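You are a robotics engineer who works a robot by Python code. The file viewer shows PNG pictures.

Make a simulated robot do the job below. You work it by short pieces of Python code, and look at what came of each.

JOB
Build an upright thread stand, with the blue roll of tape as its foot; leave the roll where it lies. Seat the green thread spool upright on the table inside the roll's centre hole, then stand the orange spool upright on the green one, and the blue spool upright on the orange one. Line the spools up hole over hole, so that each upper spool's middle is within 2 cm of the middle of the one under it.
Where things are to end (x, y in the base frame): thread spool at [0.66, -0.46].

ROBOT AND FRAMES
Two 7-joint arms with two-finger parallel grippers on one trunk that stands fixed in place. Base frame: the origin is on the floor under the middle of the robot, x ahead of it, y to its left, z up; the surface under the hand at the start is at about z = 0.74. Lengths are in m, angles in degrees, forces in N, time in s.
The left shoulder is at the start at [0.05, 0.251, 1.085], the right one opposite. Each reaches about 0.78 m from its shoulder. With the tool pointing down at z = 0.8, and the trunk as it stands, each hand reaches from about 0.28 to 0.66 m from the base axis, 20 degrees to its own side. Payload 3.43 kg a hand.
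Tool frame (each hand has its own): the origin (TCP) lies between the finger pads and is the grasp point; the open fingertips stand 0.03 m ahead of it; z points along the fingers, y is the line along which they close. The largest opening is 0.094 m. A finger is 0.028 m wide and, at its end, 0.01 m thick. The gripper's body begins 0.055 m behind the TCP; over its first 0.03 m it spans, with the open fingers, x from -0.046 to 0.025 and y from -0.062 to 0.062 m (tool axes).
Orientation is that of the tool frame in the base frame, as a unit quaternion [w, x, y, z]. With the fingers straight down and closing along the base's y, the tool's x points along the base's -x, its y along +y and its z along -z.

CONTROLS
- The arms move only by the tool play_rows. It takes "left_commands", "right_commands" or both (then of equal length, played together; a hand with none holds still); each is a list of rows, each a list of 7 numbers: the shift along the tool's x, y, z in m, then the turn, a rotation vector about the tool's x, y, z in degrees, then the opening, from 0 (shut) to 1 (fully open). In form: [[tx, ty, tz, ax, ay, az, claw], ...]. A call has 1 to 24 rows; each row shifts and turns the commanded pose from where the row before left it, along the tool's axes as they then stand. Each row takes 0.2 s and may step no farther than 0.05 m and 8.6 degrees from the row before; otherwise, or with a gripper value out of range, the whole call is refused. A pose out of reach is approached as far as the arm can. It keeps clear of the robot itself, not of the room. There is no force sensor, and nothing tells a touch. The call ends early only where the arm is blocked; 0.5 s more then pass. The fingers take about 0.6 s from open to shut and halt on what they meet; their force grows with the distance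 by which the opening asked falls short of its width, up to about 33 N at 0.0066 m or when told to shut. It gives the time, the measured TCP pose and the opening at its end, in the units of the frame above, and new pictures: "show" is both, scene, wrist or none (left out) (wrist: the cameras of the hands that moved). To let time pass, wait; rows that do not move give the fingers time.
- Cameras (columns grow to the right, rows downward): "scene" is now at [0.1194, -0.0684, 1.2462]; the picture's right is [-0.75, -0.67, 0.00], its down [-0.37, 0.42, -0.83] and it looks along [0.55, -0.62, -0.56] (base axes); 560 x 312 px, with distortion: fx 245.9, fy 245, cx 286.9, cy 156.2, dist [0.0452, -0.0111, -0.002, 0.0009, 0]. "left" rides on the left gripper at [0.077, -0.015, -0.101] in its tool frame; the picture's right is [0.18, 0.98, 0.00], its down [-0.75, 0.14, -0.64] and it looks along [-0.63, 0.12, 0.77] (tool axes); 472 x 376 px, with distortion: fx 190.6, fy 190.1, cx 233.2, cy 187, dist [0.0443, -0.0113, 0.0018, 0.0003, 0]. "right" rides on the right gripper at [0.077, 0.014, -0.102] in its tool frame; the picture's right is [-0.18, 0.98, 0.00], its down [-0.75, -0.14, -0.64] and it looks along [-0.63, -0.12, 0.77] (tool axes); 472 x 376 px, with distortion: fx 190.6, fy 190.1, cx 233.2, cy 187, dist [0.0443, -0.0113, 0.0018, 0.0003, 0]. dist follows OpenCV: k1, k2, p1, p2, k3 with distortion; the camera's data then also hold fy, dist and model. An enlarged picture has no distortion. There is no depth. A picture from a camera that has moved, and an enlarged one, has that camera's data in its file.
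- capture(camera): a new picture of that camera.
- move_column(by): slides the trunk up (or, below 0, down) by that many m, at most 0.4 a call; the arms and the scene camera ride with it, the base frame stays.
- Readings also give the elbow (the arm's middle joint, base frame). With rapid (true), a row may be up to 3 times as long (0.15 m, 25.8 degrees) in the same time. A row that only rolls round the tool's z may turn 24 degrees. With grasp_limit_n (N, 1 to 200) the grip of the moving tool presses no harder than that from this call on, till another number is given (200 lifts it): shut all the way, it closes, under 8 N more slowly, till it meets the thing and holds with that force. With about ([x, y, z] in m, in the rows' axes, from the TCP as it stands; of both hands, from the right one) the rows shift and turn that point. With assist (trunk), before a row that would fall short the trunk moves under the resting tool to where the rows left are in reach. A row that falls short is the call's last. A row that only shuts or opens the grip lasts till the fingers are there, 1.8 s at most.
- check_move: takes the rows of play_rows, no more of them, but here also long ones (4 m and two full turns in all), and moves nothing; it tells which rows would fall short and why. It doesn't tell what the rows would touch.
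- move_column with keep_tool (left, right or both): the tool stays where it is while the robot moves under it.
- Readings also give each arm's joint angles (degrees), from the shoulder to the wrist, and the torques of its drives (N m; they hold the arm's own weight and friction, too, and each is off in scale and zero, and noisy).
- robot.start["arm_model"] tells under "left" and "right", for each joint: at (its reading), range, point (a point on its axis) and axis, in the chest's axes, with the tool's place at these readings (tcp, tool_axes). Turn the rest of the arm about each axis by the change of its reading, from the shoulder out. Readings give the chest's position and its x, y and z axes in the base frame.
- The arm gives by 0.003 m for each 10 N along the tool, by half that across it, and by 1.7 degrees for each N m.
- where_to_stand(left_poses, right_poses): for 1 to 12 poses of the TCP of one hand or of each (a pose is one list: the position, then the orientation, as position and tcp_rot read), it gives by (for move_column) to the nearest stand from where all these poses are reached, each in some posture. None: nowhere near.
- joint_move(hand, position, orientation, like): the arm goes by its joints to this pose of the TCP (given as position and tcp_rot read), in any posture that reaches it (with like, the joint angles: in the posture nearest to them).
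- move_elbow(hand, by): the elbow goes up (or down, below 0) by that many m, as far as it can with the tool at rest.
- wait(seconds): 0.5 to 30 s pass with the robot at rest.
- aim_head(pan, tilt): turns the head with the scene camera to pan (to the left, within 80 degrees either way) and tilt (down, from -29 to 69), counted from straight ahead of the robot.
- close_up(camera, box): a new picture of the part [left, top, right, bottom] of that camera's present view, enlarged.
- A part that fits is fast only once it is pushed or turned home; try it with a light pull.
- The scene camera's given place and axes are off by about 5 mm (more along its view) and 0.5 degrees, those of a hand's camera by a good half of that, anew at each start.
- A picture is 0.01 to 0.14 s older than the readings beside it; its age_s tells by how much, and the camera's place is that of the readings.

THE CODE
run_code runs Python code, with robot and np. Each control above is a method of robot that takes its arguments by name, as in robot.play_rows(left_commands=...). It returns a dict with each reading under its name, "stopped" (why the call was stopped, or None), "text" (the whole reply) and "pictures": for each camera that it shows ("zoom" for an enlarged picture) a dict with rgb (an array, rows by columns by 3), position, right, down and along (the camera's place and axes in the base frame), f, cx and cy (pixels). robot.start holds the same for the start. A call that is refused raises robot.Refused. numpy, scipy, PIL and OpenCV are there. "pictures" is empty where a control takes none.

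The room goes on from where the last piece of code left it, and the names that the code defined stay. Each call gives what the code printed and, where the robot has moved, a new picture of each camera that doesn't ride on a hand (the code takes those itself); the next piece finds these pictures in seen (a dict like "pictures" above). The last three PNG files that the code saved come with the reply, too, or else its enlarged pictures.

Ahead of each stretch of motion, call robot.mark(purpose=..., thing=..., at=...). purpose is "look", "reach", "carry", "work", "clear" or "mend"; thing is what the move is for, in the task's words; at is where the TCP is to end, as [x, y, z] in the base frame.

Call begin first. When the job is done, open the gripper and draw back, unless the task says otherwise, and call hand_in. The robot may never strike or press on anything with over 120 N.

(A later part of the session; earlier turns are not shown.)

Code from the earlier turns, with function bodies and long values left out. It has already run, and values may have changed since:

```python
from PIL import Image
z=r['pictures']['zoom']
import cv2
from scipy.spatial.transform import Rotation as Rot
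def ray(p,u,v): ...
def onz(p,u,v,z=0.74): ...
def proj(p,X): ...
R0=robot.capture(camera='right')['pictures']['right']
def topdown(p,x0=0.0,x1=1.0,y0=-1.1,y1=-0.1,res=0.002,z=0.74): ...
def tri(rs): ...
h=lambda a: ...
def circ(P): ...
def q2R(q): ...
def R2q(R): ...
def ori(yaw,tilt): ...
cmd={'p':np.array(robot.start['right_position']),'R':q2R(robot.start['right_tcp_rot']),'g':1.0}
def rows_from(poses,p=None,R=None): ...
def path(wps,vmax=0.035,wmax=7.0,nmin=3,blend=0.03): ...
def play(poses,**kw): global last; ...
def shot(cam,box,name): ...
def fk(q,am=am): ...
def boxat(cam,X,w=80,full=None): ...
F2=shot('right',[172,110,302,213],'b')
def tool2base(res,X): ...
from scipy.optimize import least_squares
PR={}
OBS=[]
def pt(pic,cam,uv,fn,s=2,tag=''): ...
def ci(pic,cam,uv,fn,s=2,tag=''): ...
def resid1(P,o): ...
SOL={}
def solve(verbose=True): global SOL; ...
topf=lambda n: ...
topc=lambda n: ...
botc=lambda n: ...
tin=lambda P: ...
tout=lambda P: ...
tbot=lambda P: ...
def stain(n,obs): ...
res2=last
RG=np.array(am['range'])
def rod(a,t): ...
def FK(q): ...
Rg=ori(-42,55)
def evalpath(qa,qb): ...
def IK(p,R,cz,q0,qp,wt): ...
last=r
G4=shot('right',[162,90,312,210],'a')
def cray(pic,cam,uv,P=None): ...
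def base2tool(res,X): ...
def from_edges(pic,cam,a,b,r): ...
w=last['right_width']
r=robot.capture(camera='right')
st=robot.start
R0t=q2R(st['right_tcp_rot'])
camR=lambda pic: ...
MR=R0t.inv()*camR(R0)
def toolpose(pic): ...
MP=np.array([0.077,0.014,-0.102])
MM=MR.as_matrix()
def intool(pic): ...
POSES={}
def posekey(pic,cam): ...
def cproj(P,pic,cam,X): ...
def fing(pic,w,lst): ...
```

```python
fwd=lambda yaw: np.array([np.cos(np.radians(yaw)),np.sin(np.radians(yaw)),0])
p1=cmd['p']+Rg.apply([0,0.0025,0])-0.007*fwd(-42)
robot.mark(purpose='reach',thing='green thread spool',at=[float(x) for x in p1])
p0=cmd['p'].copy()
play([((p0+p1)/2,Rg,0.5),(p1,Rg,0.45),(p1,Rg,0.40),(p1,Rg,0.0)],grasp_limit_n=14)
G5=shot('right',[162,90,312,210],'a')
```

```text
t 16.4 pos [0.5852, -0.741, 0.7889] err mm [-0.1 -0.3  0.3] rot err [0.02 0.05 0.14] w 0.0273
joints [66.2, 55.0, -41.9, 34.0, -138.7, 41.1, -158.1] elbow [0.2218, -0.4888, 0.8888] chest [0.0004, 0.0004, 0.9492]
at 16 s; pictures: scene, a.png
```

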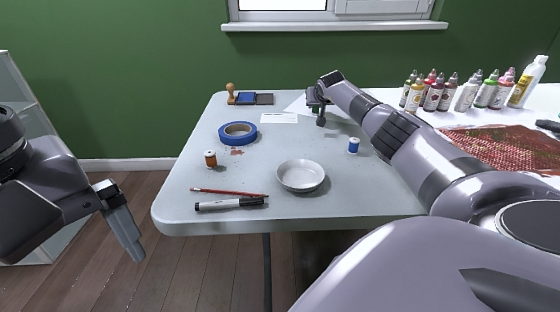

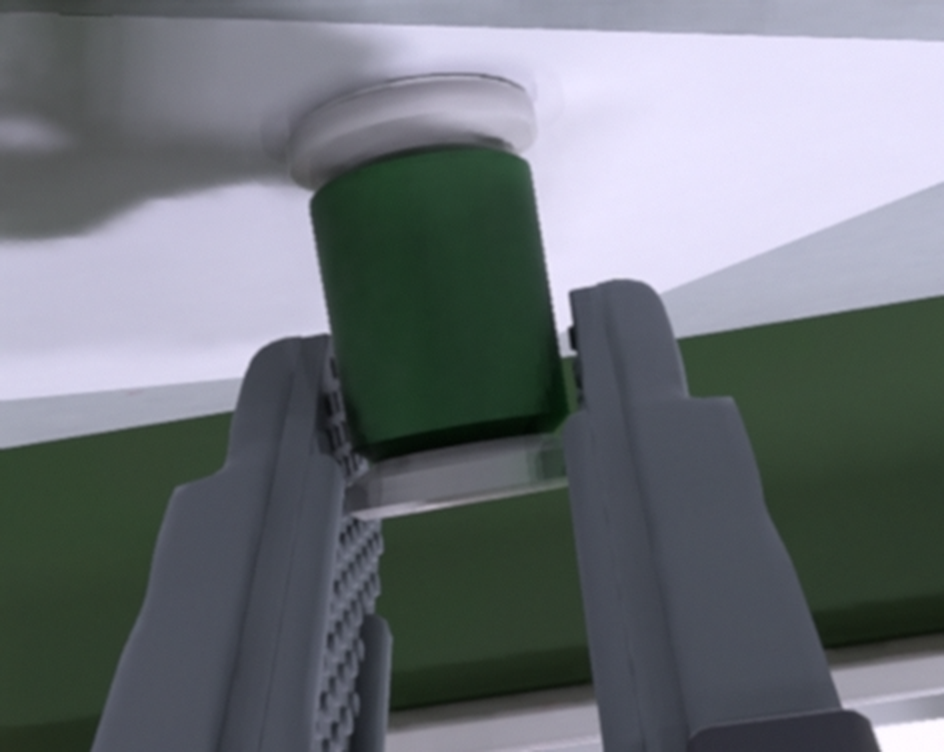

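```python
gb=from_edges(intool(G5),'right',(288,165),(537,123),0.014); print('bottom flange in tool',gb.round(4),(cmd['p']+Rg.apply(gb)).round(4))
z_pick=cmd['p'][2]
Rt=ori(-20,55); C=np.array([0.664,-0.459])
tcp_t=np.r_[C-Rt.apply(gb)[:2],z_pick]; print(tcp_t)
hov=tcp_t+[0,0,0.042]
ps=path([(cmd['p']+[0,0,0.055]-0.008*fwd(-42),Rg,0),(hov+[0,0,0.018]-[0.005,0.03,0],ori(-21,55),0),(hov,Rt,0)],vmax=0.03,blend=0.025)
print(len(ps),robot.check_move(right_commands=rows_from(ps+[(tcp_t,Rt,0)]))['text'])
robot.mark(purpose='carry',thing='green thread spool',at=[float(x) for x in tcp_t])
play(ps)
R6=shot('right',None,'r')
G6=shot('right',[110,10,350,201],'a')
S6=shot('scene',[205,100,285,145],'b')
```

```text
bottom flange in tool [ 0.0321 -0.0005  0.0343] [ 0.5922 -0.7475  0.7426]
[ 0.65502508 -0.45522696  0.78857522]
15 every row is in reach
t 19.9 pos [0.6539, -0.455, 0.8298] err mm [-1.1  0.2 -0.8] rot err [-0.11 -0.14 -0.04] w 0.0061
joints [63.9, 50.6, -49.4, 77.5, -146.1, 61.7, -137.1] elbow [0.2365, -0.472, 0.8731] chest [0.0004, 0.0004, 0.9492]
at 20 s; pictures: scene, r.png, a.png, b.png
```

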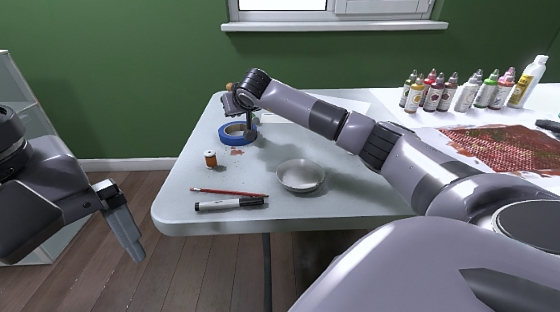

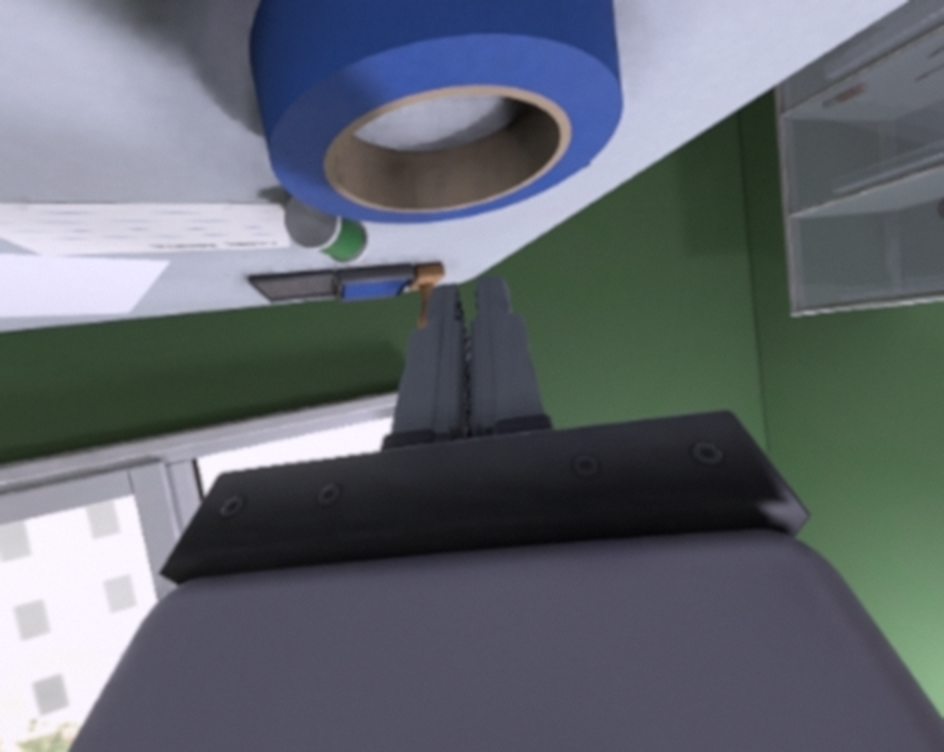

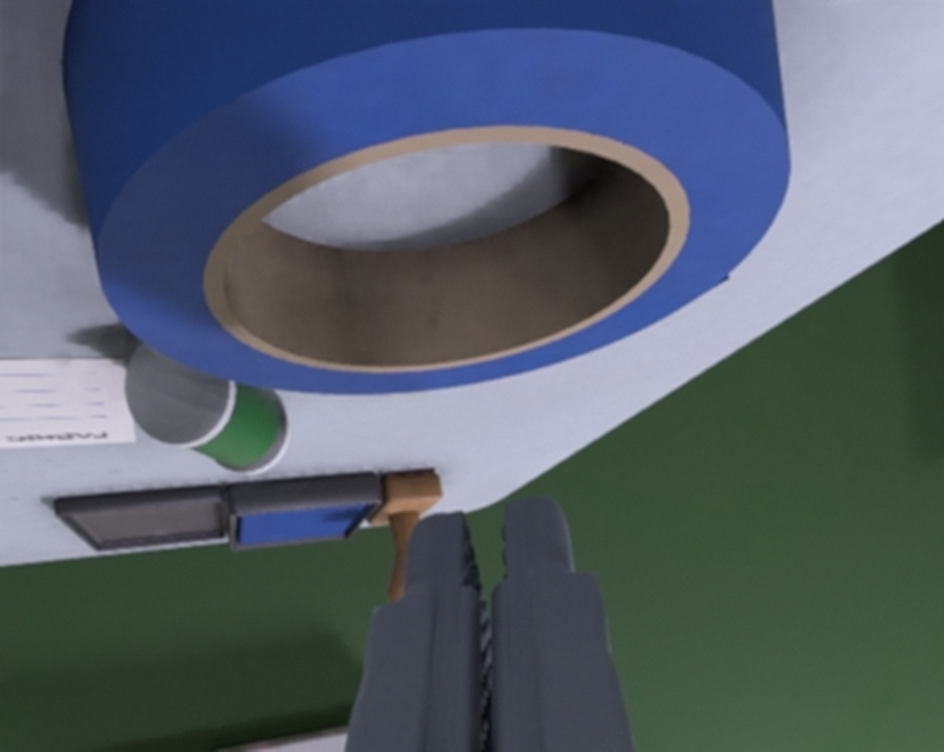

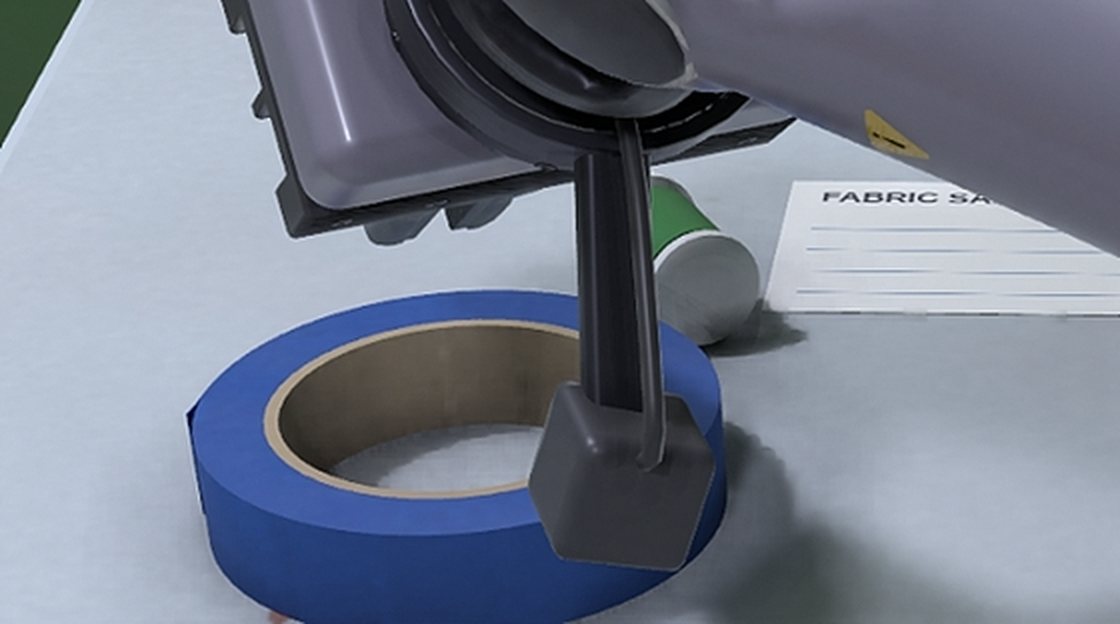

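```python
import time; time.sleep(1.5)
R6=shot('right',None,'r')
G6=shot('right',[125,80,205,144],'a')
S6=shot('scene',[225,100,285,134],'b')
```

```text
at 20 s; pictures: r.png, a.png, b.png
```

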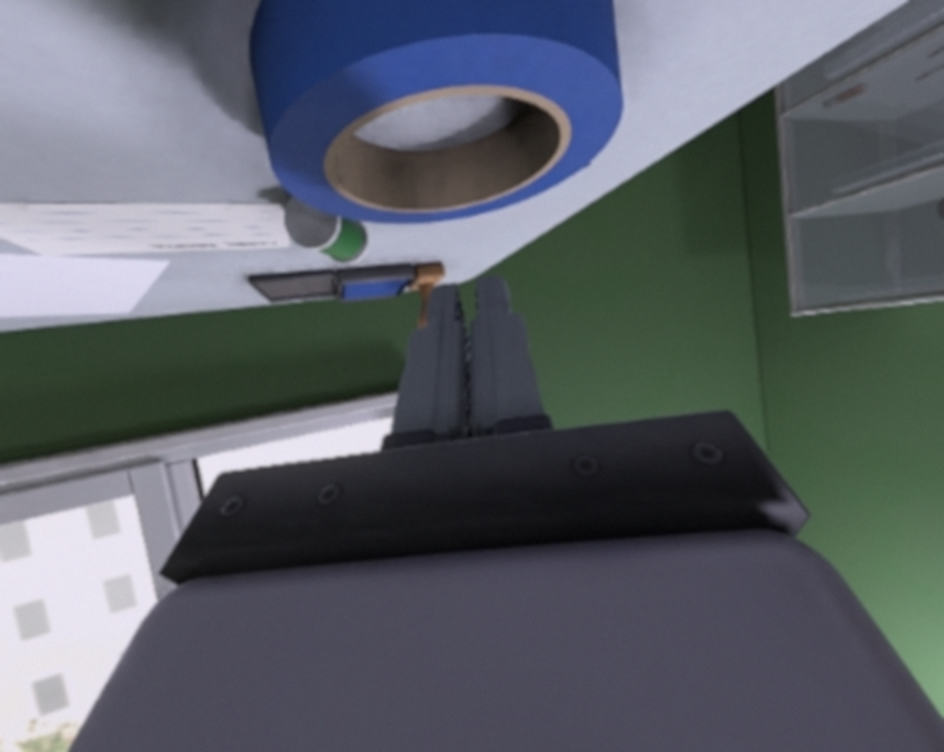

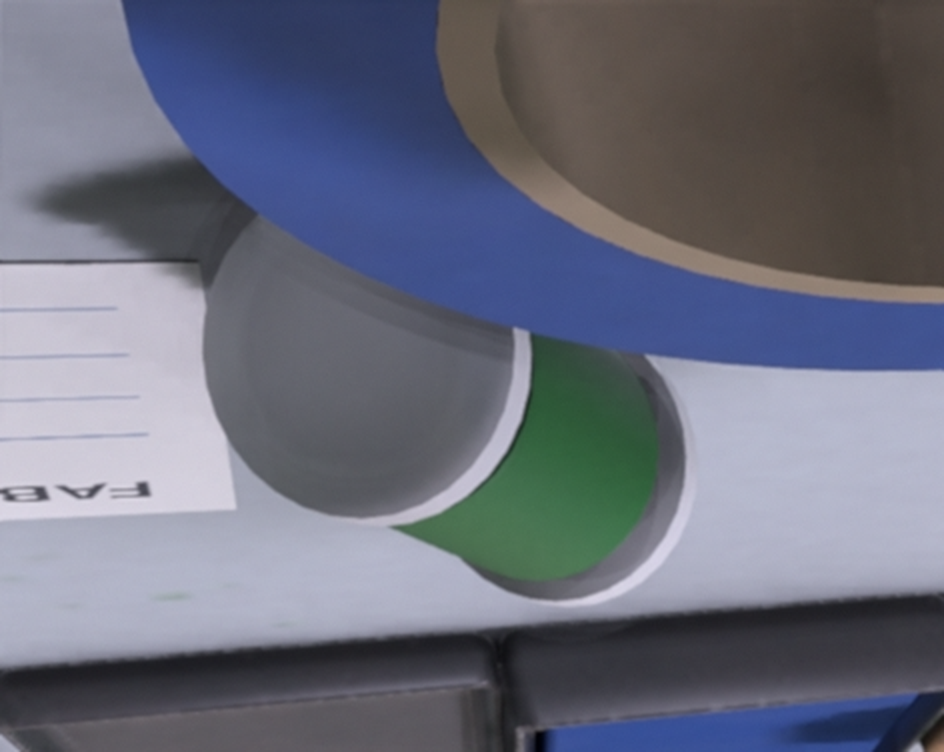

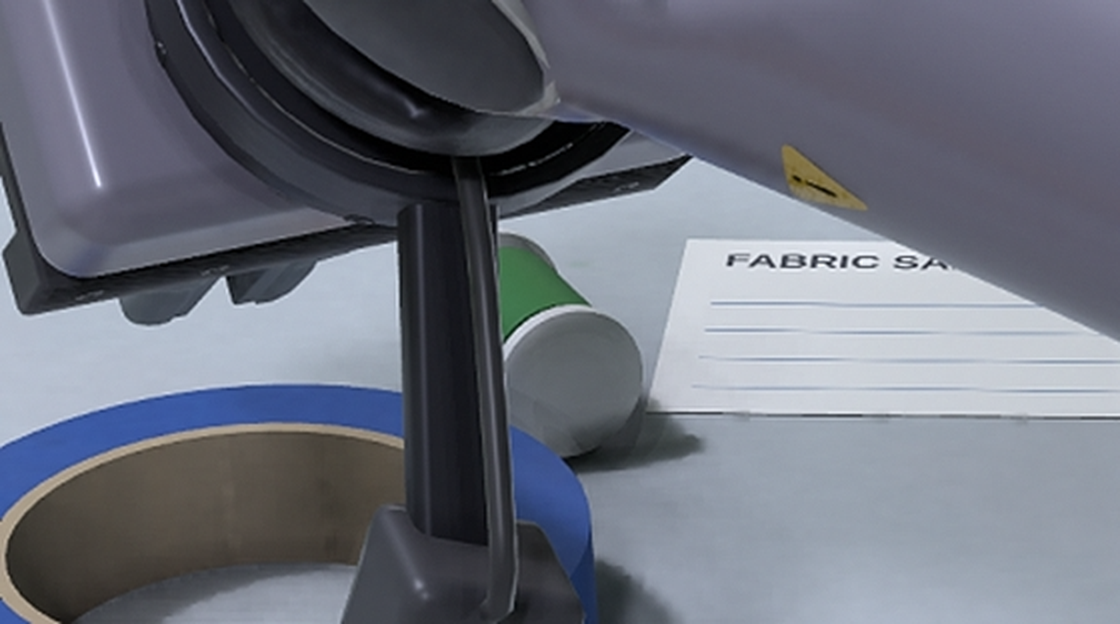

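```python
L6=shot('left',None,'l')
T6=shot('right',[110,10,350,201],'c')
th=np.linspace(0,2*np.pi,73)
def lying_circle(x,y,az,u,r=0.014,zc=None):
    a=np.array([np.cos(az),np.sin(az),0]); b=np.array([-np.sin(az),np.cos(az),0])
    c=np.array([x,y,SOL['tz']+0.014 if zc is None else zc])+u*a
    return c+r*(np.outer(np.cos(th),b)+np.outer(np.sin(th),[0,0,1]))
def dcurve(C,uv):
    A=C[:-1];D=C[1:]-A; out=[]
    for q in np.array(uv,float):
        t=np.clip(((q-A)*D).sum(1)/(D*D).sum(1),0,1); e=q-A-t[:,None]*D; i=np.argmin((e*e).sum(1))
        out.append((D[i,0]*e[i,1]-D[i,1]*e[i,0])/np.linalg.norm(D[i]))
    return np.array(out)
def f(x):
    return np.r_[dcurve(cproj(SOL,G6,'right',lying_circle(*x[:3],-0.0205,zc=x[3])),[(204,345),(225,430),(290,500),(370,519),(460,480),(513,370),(225,255)]),
      dcurve(cproj(SOL,G6,'right',lying_circle(*x[:3],0.019,zc=x[3])),[(665,370),(696,450),(680,530),(620,592),(560,606)]),
      0.5*dcurve(cproj(SOL,S6,'scene',lying_circle(*x[:3],-0.0205,zc=x[3])),[(643,370),(625,425),(575,456),(507,370),(580,313),(625,330)])]
s=least_squares(f,[0.70,-0.55,-0.3,0.754],x_scale=[.01,.01,.1,.01]); print(s.x,np.degrees(s.x[2]),s.fun.round(1))
LY=s.x
im=cv2.resize(T6['rgb'],None,fx=2,fy=2).copy()
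for fn in (tin,tout):
    x,y,zz,rr=fn(SOL); C_=cproj(SOL,T6,'right',np.stack([x+rr*np.cos(th),y+rr*np.sin(th),np.full(73,zz)],1)); cv2.polylines(im,[C_.astype(np.int32)],True,(255,0,0),1)
Image.fromarray(im).save('c.png')
```

```text
[ 0.70313399 -0.55165812 -0.33117362  0.75622291] -18.974850458700313 [ 1.8  1.9  0.2 -0.5 -0.   2.6  0.3  0.9  0.2  0.4 -0.9 -2.2  0.7 -1.8 -2.8  3.   4.   3.1]
at 20 s; pictures: l.png, c.png
```

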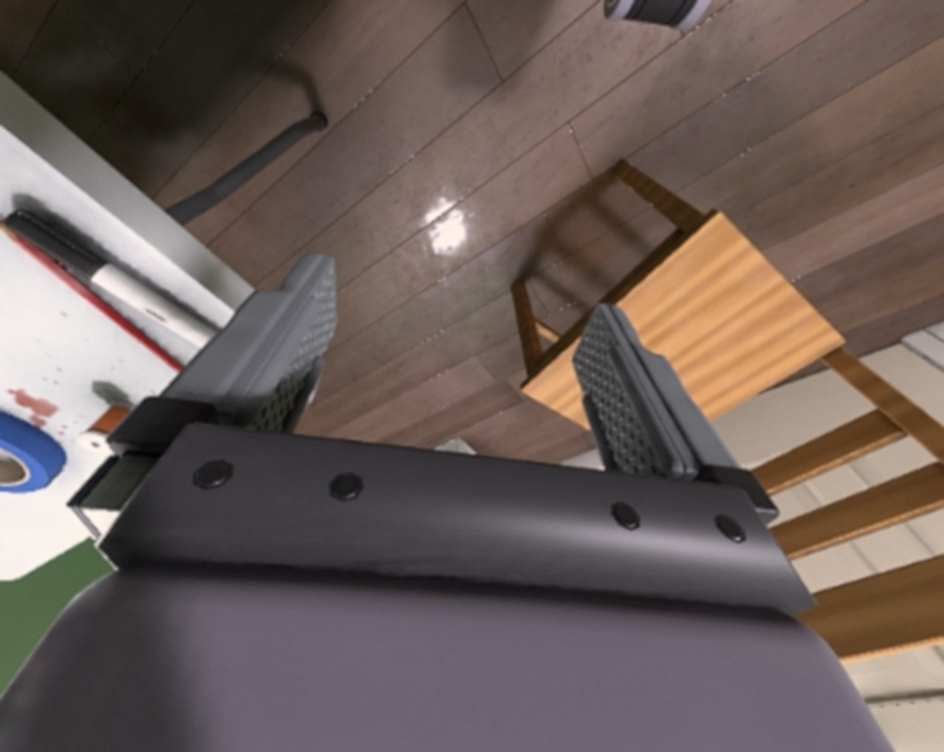

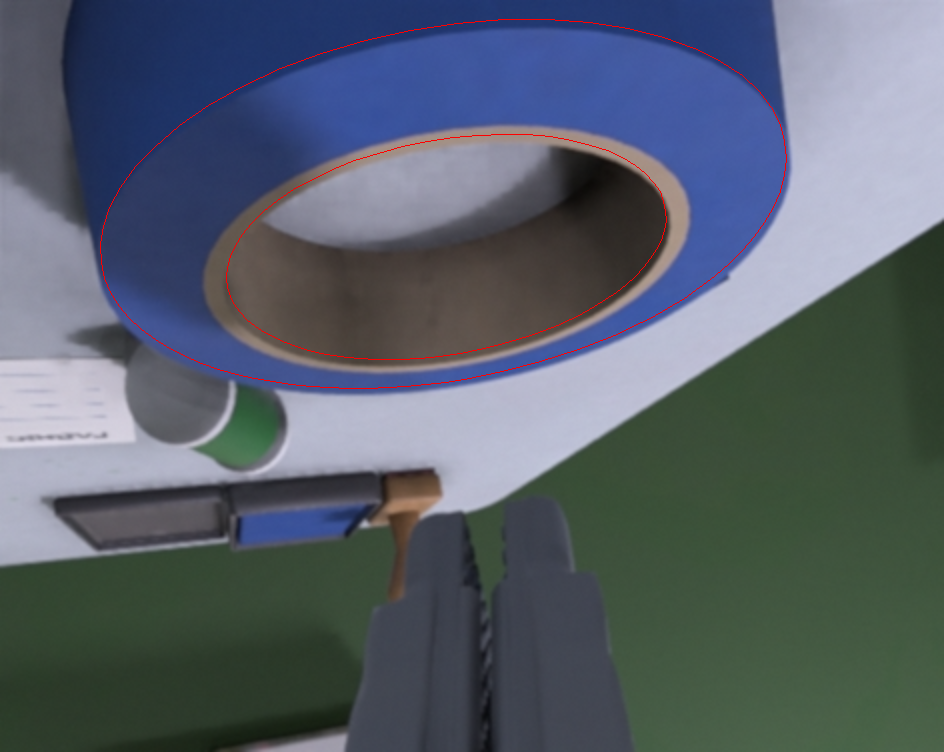

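```python
def swivel_ik(p,R,cz,q0):
    best=None
    for j3 in (-20,-45,-70,-95,-120):
        q,e=IK(p,R,cz,np.r_[q0[:2],j3,q0[3:]],np.array([0,0,j3,0,0,0,0.]),np.array([0,0,.02,0,0,0,0]))
        if e>0.5: continue
        m=min((q-RG[:,0]).min(),(RG[:,1]-q).min(),(88-q[1])+10,q[3]-15)
        if best is None or m>best[0]: best=(round(m),q.round(0))
    return best
qc=np.array(last['right_joint angles'])
import itertools
for cz,(x,y),psi in itertools.product((0.949,1.05),((0.50,-0.42),(0.49,-0.50),(0.45,-0.53),(0.28,-0.52)),(-60,-75,-90)):
    c=np.array([x,y,0.754]); R1_=ori(psi,48); R2_=ori(psi,-33)
    a=swivel_ik(c-R1_.apply([0.003,0,0.024]),R1_,cz,np.array([70,70,-70,90,-130,90,-90.])); b=swivel_ik(c+0.012*fwd(psi)-R2_.apply([-0.003,0,0.022]),R2_,cz,np.array([70,60,-70,60,-70,90,-60.]))
    print(cz,x,y,psi,a,b)
```

```text
0.949 0.5 -0.42 -60 (23, array([ 106.,   54., -120.,  108., -130.,   92.,  -62.])) (6, array([  94.,   38., -120.,   21.,  -41.,  108., -136.]))
0.949 0.5 -0.42 -75 (16, array([ 105.,   47., -120.,   99., -121.,   99.,  -53.])) (19, array([ 100.,   49., -120.,   41.,  -39.,   96., -118.]))
0.949 0.5 -0.42 -90 (11, array([ 104.,   40., -120.,   87., -113.,  104.,  -46.])) (27, array([ 104.,   58., -120.,   55.,  -40.,   85., -101.]))
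0.949 0.49 -0.5 -60 (27, array([ 107.,   67., -120.,  107., -136.,   85.,  -73.])) None
0.949 0.49 -0.5 -75 (22, array([ 105.,   59., -120.,   98., -128.,   93.,  -63.])) None
0.949 0.49 -0.5 -90 (16, array([ 104.,   51., -120.,   87., -120.,   99.,  -55.])) (13, array([  97.,   53., -120.,   28.,  -37.,   98., -117.]))
0.949 0.45 -0.53 -60 (20, array([ 108.,   78., -120.,  113., -139.,   85.,  -77.])) None
0.949 0.45 -0.53 -75 (21, array([ 107.,   69., -120.,  106., -132.,   94.,  -65.])) None
0.949 0.45 -0.53 -90 (14, array([ 105.,   61., -120.,   96., -124.,  101.,  -55.])) (17, array([ 100.,   62., -120.,   37.,  -41.,   98., -118.]))
0.949 0.28 -0.52 -60 (-13, array([  78.,  111.,  -95.,  146., -149.,   87.,  -76.])) (7, array([  41.,   91.,  -45.,   79.,  -63.,  108., -129.]))
0.949 0.28 -0.52 -75 (-2, array([  81.,  100.,  -95.,  142., -143.,  103.,  -63.])) (2, array([  92.,   96.,  -95.,   81.,  -61.,  103., -117.]))
0.949 0.28 -0.52 -90 (1, array([  32.,   91.,  -45.,  135., -133.,  114.,  -50.])) (-4, array([  93.,  102.,  -95.,   86.,  -59.,   97., -105.]))
1.05 0.5 -0.42 -60 (24, array([  90.,   51., -120.,  101., -140.,   85.,  -54.])) None
1.05 0.5 -0.42 -75 (24, array([  91.,   43., -120.,   92., -129.,   91.,  -46.])) (16, array([  85.,   44., -120.,   31.,  -35.,   89., -127.]))
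1.05 0.5 -0.42 -90 (19, array([  90.,   37., -120.,   80., -118.,   96.,  -41.])) (34, array([  78.,   56.,  -95.,   49.,  -52.,   81., -105.]))
1.05 0.49 -0.5 -60 (20, array([  90.,   62., -120.,  100., -144.,   77.,  -62.])) None
1.05 0.49 -0.5 -75 (27, array([  91.,   54., -120.,   91., -134.,   85.,  -54.])) None
1.05 0.49 -0.5 -90 (25, array([  90.,   47., -120.,   80., -124.,   90.,  -48.])) None
1.05 0.45 -0.53 -60 (15, array([  90.,   72., -120.,  106., -149.,   76.,  -64.])) None
1.05 0.45 -0.53 -75 (25, array([  91.,   64., -120.,   99., -139.,   85.,  -55.])) None
1.05 0.45 -0.53 -90 (24, array([  90.,   57., -120.,   89., -128.,   91.,  -47.])) (10, array([  82.,   55., -120.,   25.,  -31.,   91., -128.]))
1.05 0.28 -0.52 -60 (-3, array([  23.,   99.,  -70.,  137., -167.,   79.,  -50.])) (16, array([   8.,   82.,  -20.,   74.,  -71.,   99., -134.]))
1.05 0.28 -0.52 -75 (7, array([  82.,   91., -120.,  133., -156.,   94.,  -47.])) (7, array([  45.,   91.,  -70.,   77.,  -55.,   85., -128.]))
1.05 0.28 -0.52 -90 (13, array([  85.,   83., -120.,  127., -143.,  102.,  -36.])) (1, array([  69.,   97.,  -95.,   81.,  -51.,   78., -118.]))
at 20 s; pictures: none, as the robot has not moved
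```

```python
zb=z
bowl=[(275,195),(315,163),(353,192),(312,224),(288,172),(343,214)]
for zz in (0.76,0.77): print('bowl',circ([onz(zb,u,v,zz) for u,v in bowl]))
TZ=0.7402
T1_=48
def lying_tcp(c,psi,t,corner_u,hc=0.003):
    R=ori(psi,t); sx=1 if t>0 else -1
    return np.r_[c[:2],TZ+hc]+corner_u*fwd(psi)-R.apply([sx*0.0136,0,0.0297]),R
g1,Rl=lying_tcp(LY,-19,T1_,0.003)
pre=g1-Rl.apply([0,0,0.04])+[0,0,0.008]
MID=np.array([0.515,-0.44]); PSI=-85
g2,Rm_=lying_tcp(MID,PSI,T1_,0.003)
g3,Rn_=lying_tcp(MID,PSI,-34,0.017)
up=np.array([0,0,0.04])
print(g1,g2,g3)
chain=[(pre,Rl,.5),(g1,Rl,.5),(g1+up,Rl,0),(g2+up,Rm_,0),(g2,Rm_,0),(g2+[0,0,0.015],Rm_,0.5),(g3+[0,0,0.012],Rn_,.5),(g3,Rn_,.5),(g3+[0,0,0.07],Rn_,0),(hov,ori(-20,56),0),(tcp_t,ori(-20,56),0)]
print(robot.check_move(right_commands=rows_from(chain))['text'])
robot.mark(purpose='mend',thing='fallen green thread spool',at=[float(x) for x in g1])
play(path([(pre,Rl,0.48)],vmax=0.028))
R7=shot('right',None,'r')
G7=shot('right',boxat('right',np.r_[LY[:2],0.754],130,R7),'a')
S7=shot('scene',[225,100,285,134],'b')
```

```text
bowl (array([ 0.3972, -0.4262]), np.float64(0.0561), np.float64(0.0021))
bowl (array([ 0.3915, -0.4189]), np.float64(0.0549), np.float64(0.002))
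[ 0.69370601 -0.5484118   0.77317995] [ 0.51413095 -0.43006672  0.77317995] [ 0.51694646 -0.46224813  0.77542744]
every row is in reach
t 21.2 pos [0.6655, -0.5374, 0.8083] err mm [-0.1  1.3  0.4] rot err [-0.02 -0.24 -0.02] w 0.045
joints [68.8, 49.1, -49.0, 55.2, -131.4, 55.4, -159.0] elbow [0.2441, -0.4655, 0.8851] chest [0.0004, 0.0004, 0.9492]
at 21 s; pictures: scene, r.png, a.png, b.png
```

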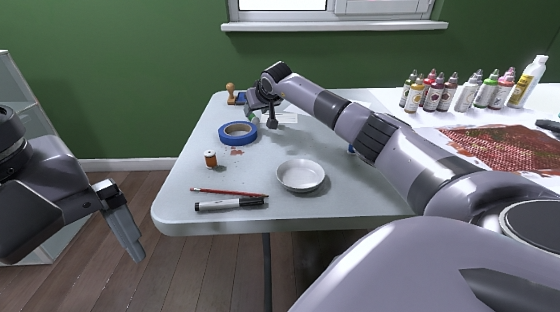

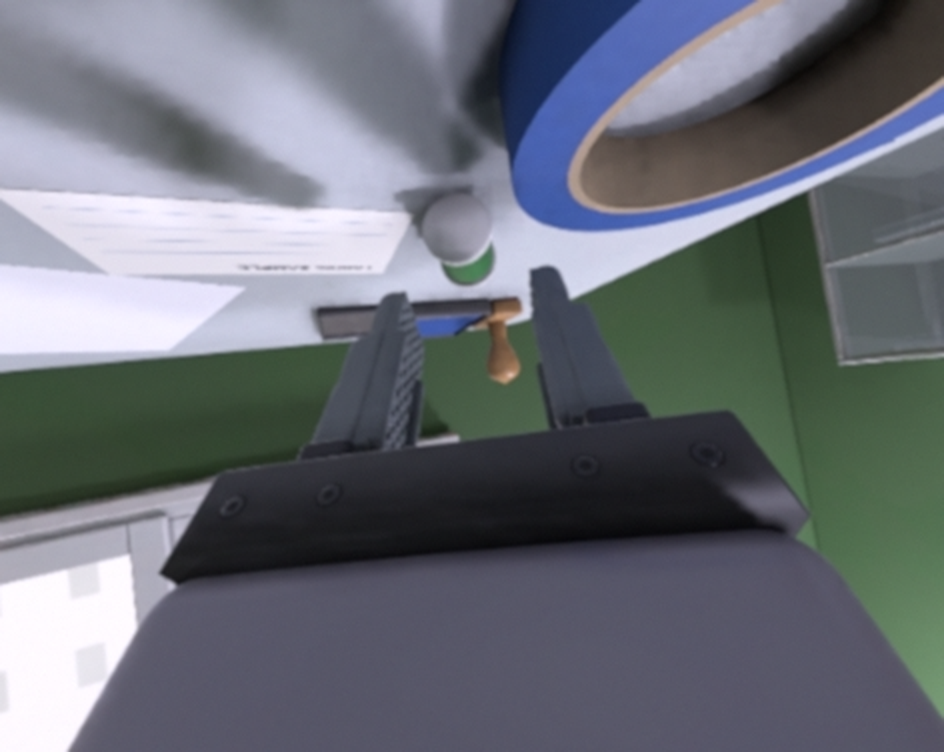

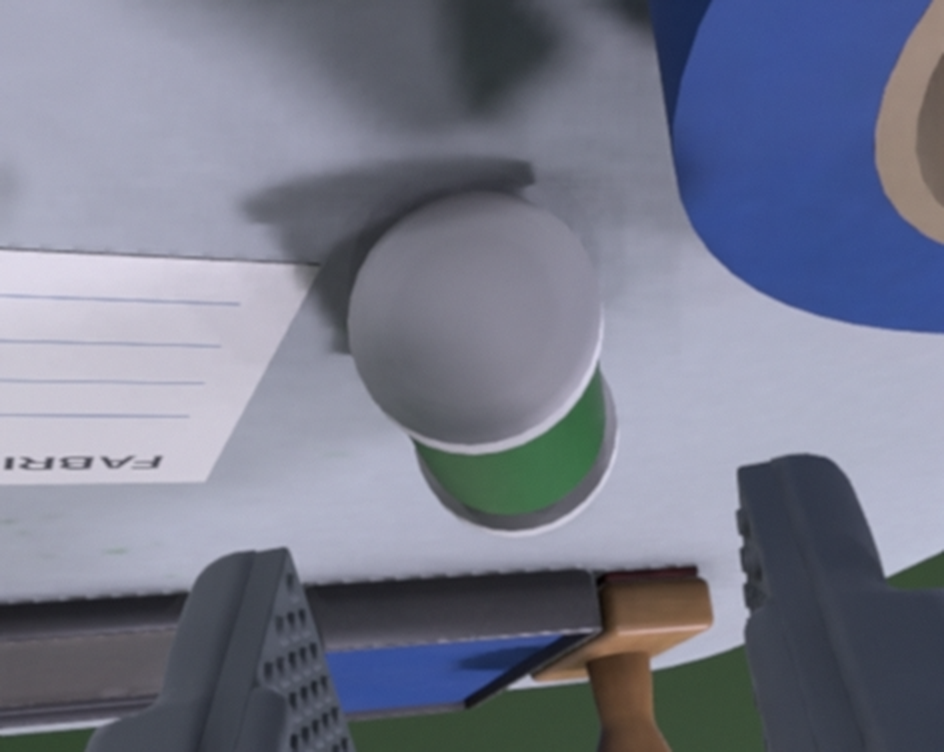

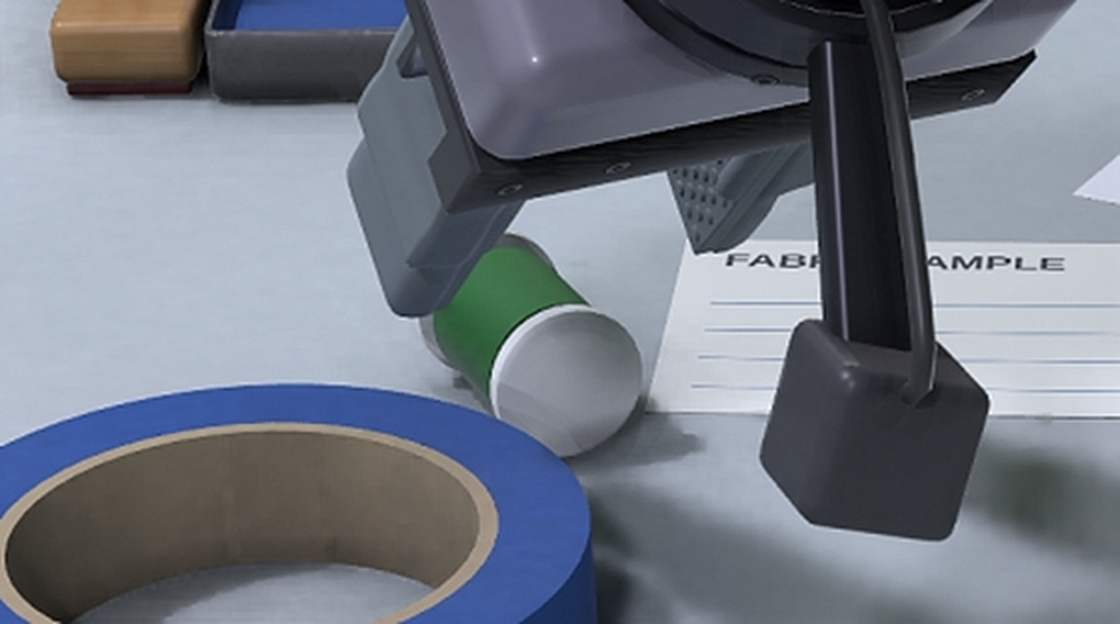

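```python
def f(x):
    return np.r_[dcurve(cproj(SOL,G7,'right',lying_circle(*x[:3],-0.0195,zc=x[3])),[(348,322),(375,245),(440,197),(520,197),(585,250),(602,320),(375,395)]),
      dcurve(cproj(SOL,G7,'right',lying_circle(*x[:3],0.019,zc=x[3])),[(618,425),(600,490),(560,525),(510,535),(450,512),(422,472)])]
s=least_squares(f,LY,x_scale=[.01,.01,.1,.01]); print(s.x,np.degrees(s.x[2]),s.fun.round(1)); LY7=s.x
p_,R_=toolpose(G7); print('tool by picture',p_.round(4),'cmd',cmd['p'].round(4))
print('lens in scene zoom',cproj(SOL,S7,'scene',G7['position']), 'px per mm',S7['f']*2/np.linalg.norm(G7['position']-S7['position'])/1000)
o,d=cray(S7,'scene',(940,541)); k=np.linalg.norm((G7['position']-0.018*fwd(-19))[:2]-o[:2])/np.linalg.norm(d[:2]); print('housing low corner',o+d*k, 'lens',G7['position'])
```

```text
[ 0.70333222 -0.55093412 -0.3360934   0.75581932] -19.256733424258485 [-0.5 -0.7 -1.2  0.2  1.5  1.7  4.5  1.  -1.3 -2.2 -1.2 -0.5  0.4]
tool by picture [ 0.6652 -0.5365  0.809 ] cmd [ 0.6656 -0.5387  0.8079]
lens in scene zoom [[839.39905984 400.89759438]] px per mm 6.791994249907571
housing low corner [ 0.52784673 -0.48041086  0.80453222] lens [ 0.5492 -0.4819  0.8191]
at 21 s; pictures: none, as the robot has not moved
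```

```python
cs=cmd['p'][:2]+LY7[:2]-p_[:2]
g1,Rl=lying_tcp(cs,-19,T1_,0.003,hc=0.004)
robot.mark(purpose='mend',thing='fallen green thread spool',at=[float(x) for x in g1])
play(path([(g1,Rl,0.41)],vmax=0.014))
G8=shot('right',[147,85,327,228],'a')
S8=shot('scene',[225,100,285,134],'b')
```

```text
t 22.8 pos [0.6946, -0.5492, 0.7747] err mm [0.3 0.8 0.5] rot err [ 0.18 -0.01 -0.08] w 0.0396
joints [72.5, 39.8, -49.6, 34.3, -128.9, 46.8, -169.7] elbow [0.2841, -0.4286, 0.8875] chest [0.0004, 0.0004, 0.9492]
at 23 s; pictures: scene, a.png, b.png
```

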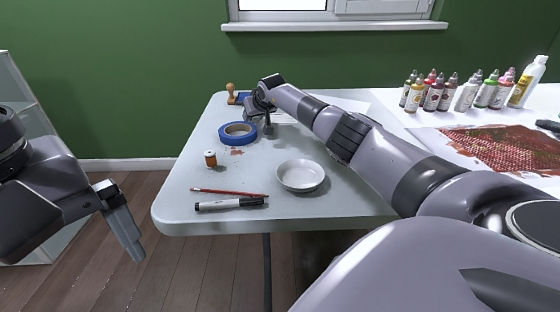

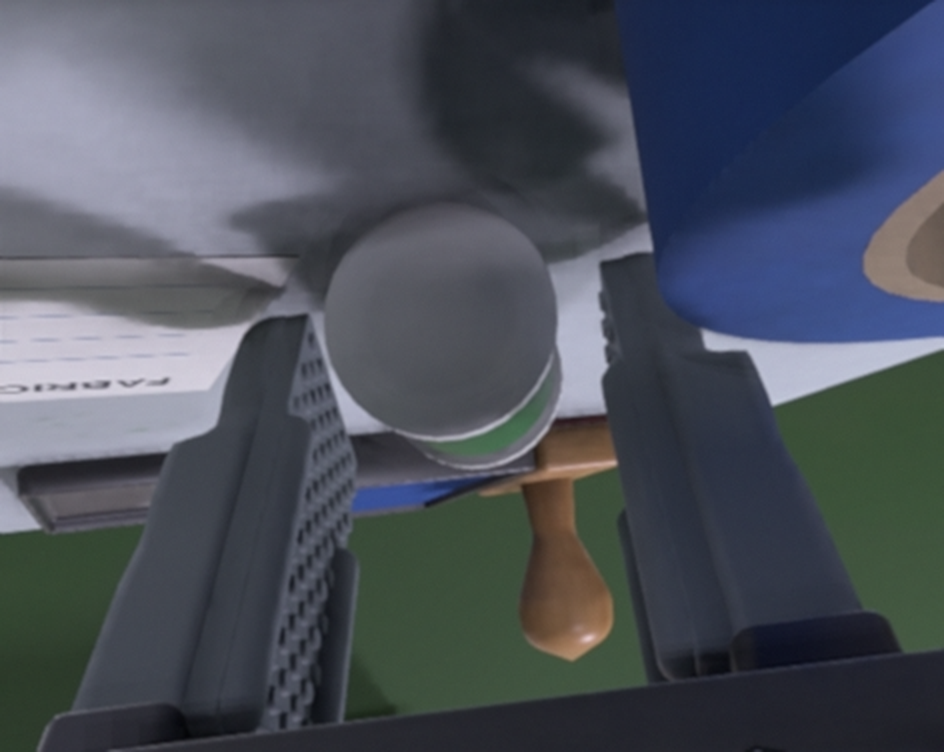

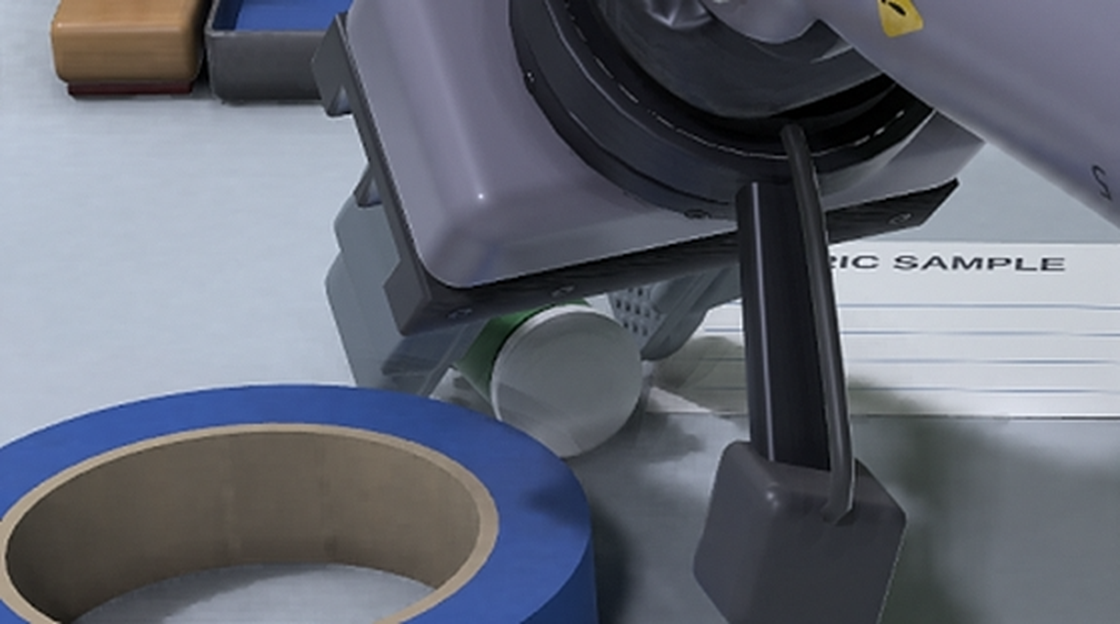

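```python
def circ3d(pic,uv,r=0.014):
    """centre of a disc seen about face-on, in the picture's frame"""
    D=np.array([cray(pic,'right',q)[1] for q in uv]); o=cray(pic,'right',uv[0])[0]
    n=np.linalg.lstsq(D,np.ones(len(D)),rcond=None)[0]; c=1/np.linalg.norm(n); n*=c
    return o+n*r/np.tan(np.arccos(c))
e8=circ3d(intool(G8),[(325,315),(360,235),(445,201),(520,230),(556,315),(360,402)]); print('bottom flange in tool',e8.round(4),'level',(Rl.apply(e8)@np.array([fwd(-19),fwd(71),[0,0,1]]).T).round(4))
p=cmd['p'].copy()
play([(p,Rl,0.3),(p,Rl,0.0)],grasp_limit_n=200)
G9=shot('right',[147,85,327,228],'a')
robot.mark(purpose='mend',thing='fallen green thread spool, to a nearer spot to be gripped anew',at=[float(x) for x in g2])
play(path([(p+[0,0,0.03]+0.012*fwd(-175),ori(-21,T1_),0.0)],vmax=0.015))
G10=shot('right',[147,85,327,228],'b')
```

```text
bottom flange in tool [ 0.0197 -0.      0.009 ] level [-0.0065 -0.     -0.0206]
t 24.3 pos [0.6934, -0.5489, 0.7786] err mm [-0.9  1.1  4.4] rot err [ 0.05 -0.51  0.02] w 0.0156
joints [72.6, 40.0, -49.5, 34.8, -129.0, 47.0, -169.4] elbow [0.2803, -0.4308, 0.8916] chest [-0.0011, 0.0, 0.9481]
t 25.3 pos [0.6819, -0.5509, 0.8055] err mm [-0.5  0.1  1.3] rot err [-0.13  0.   -0.25] w 0.0151
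joints [73.3, 43.8, -49.2, 43.5, -132.5, 53.7, -163.1] elbow [0.2693, -0.4482, 0.8918] chest [0.0001, -0.0002, 0.9432]
at 25 s; pictures: scene, a.png, b.png
```

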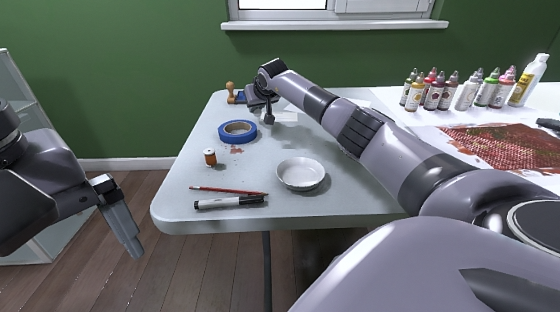

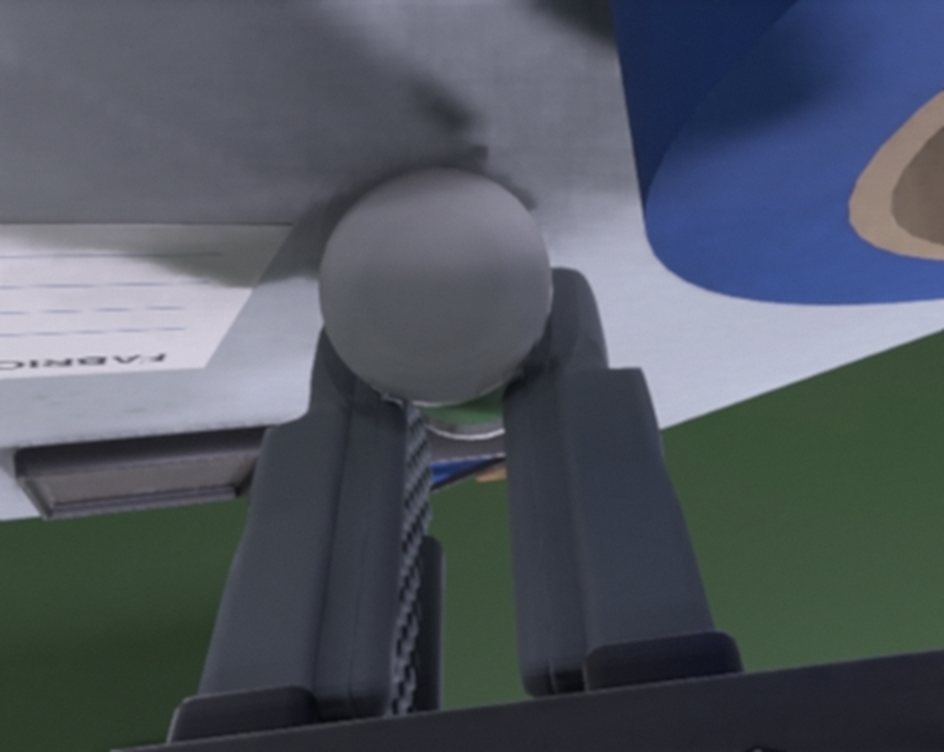

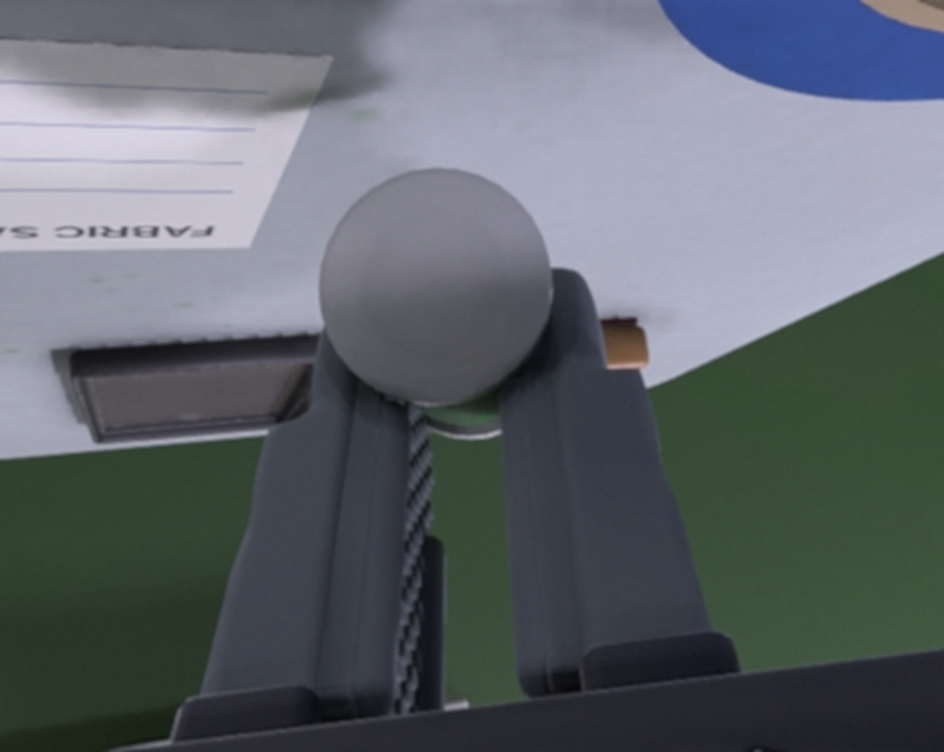

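```python
g2,Rm_=lying_tcp(MID,PSI,T1_,0.002,hc=0.0078)
ps=path([((0.59,-0.53,0.803),ori(-50,T1_),0.0),(g2+[0.005,-0.005,0.022],ori(-82,T1_),0.0),(g2,Rm_,0.0)],vmax=0.026,wmax=6.5,blend=0.015)
print(g2,len(ps),robot.check_move(right_commands=rows_from(ps))['text'])
chk=robot.check_move(right_commands=rows_from(ps))['text']
if 'every row' in chk:
    robot.mark(purpose='mend',thing='green thread spool, laid down nearer to be gripped anew',at=[float(x) for x in g2])
    play(ps)
    G11=shot('right',[147,85,327,228],'a')
    S11=shot('scene',boxat('scene',np.r_[MID,0.77],90),'b')
```

```text
[ 0.51404379 -0.42907052  0.77797995] 13 every row is in reach
t 28.1 pos [0.5147, -0.4277, 0.7781] err mm [0.7 1.4 0.1] rot err [-0.04 -0.16  0.04] w 0.0151
joints [78.8, 46.4, -81.0, 85.9, -140.6, 114.6, -65.9] elbow [0.2649, -0.4534, 0.9059] chest [-0.0, -0.0015, 0.947]
at 28 s; pictures: scene, a.png, b.png
```

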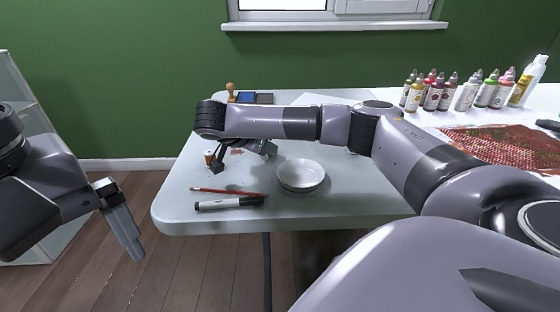

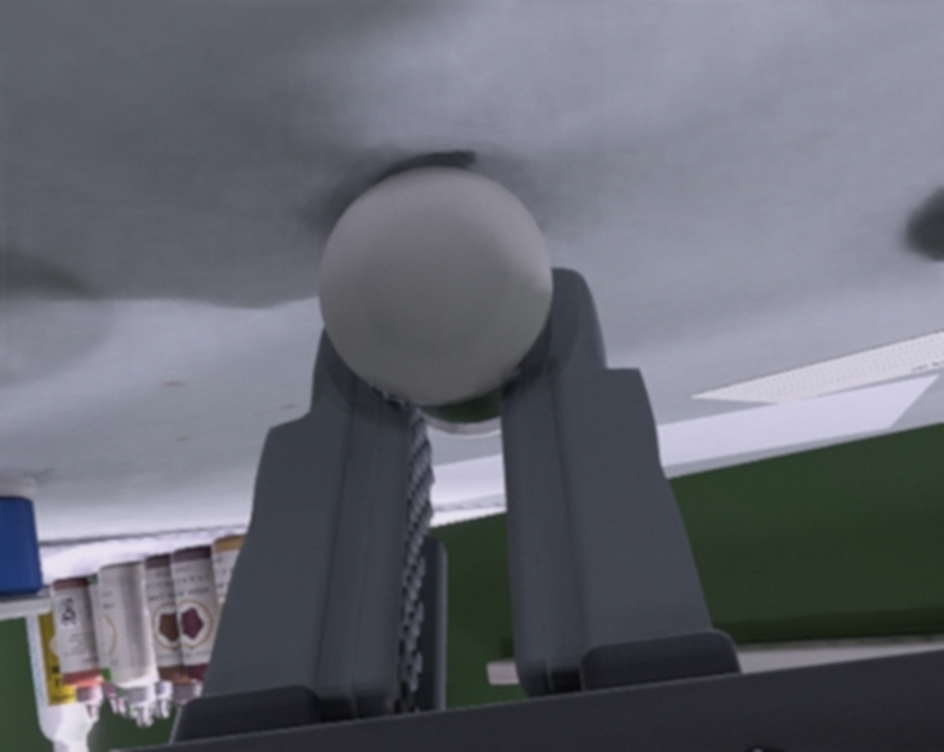

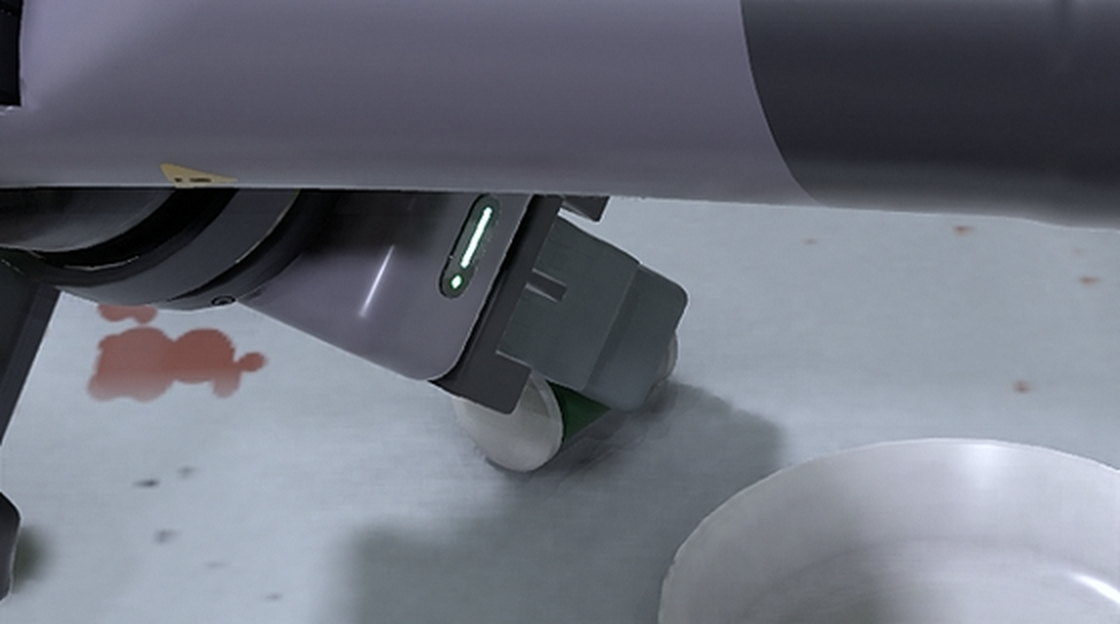

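```python
robot.mark(purpose='mend',thing='green thread spool, gripped anew from its top side',at=[float(x) for x in g3])
p=cmd['p'].copy()
play([(p,Rm_,0.22),(p,Rm_,0.32),(p,Rm_,0.44)])
G12=shot('right',[147,85,327,228],'a')
S12=shot('scene',boxat('scene',np.r_[MID,0.77],60),'b')
```

```text
t 29.5 pos [0.5152, -0.4281, 0.778] err mm [1.2 1.  0. ] rot err [-0.12 -0.08  0.  ] w 0.0413
joints [78.8, 46.3, -81.1, 85.8, -140.7, 114.8, -65.9] elbow [0.2649, -0.4534, 0.9059] chest [0.0001, -0.0015, 0.9469]
at 30 s; pictures: scene, a.png, b.png
```

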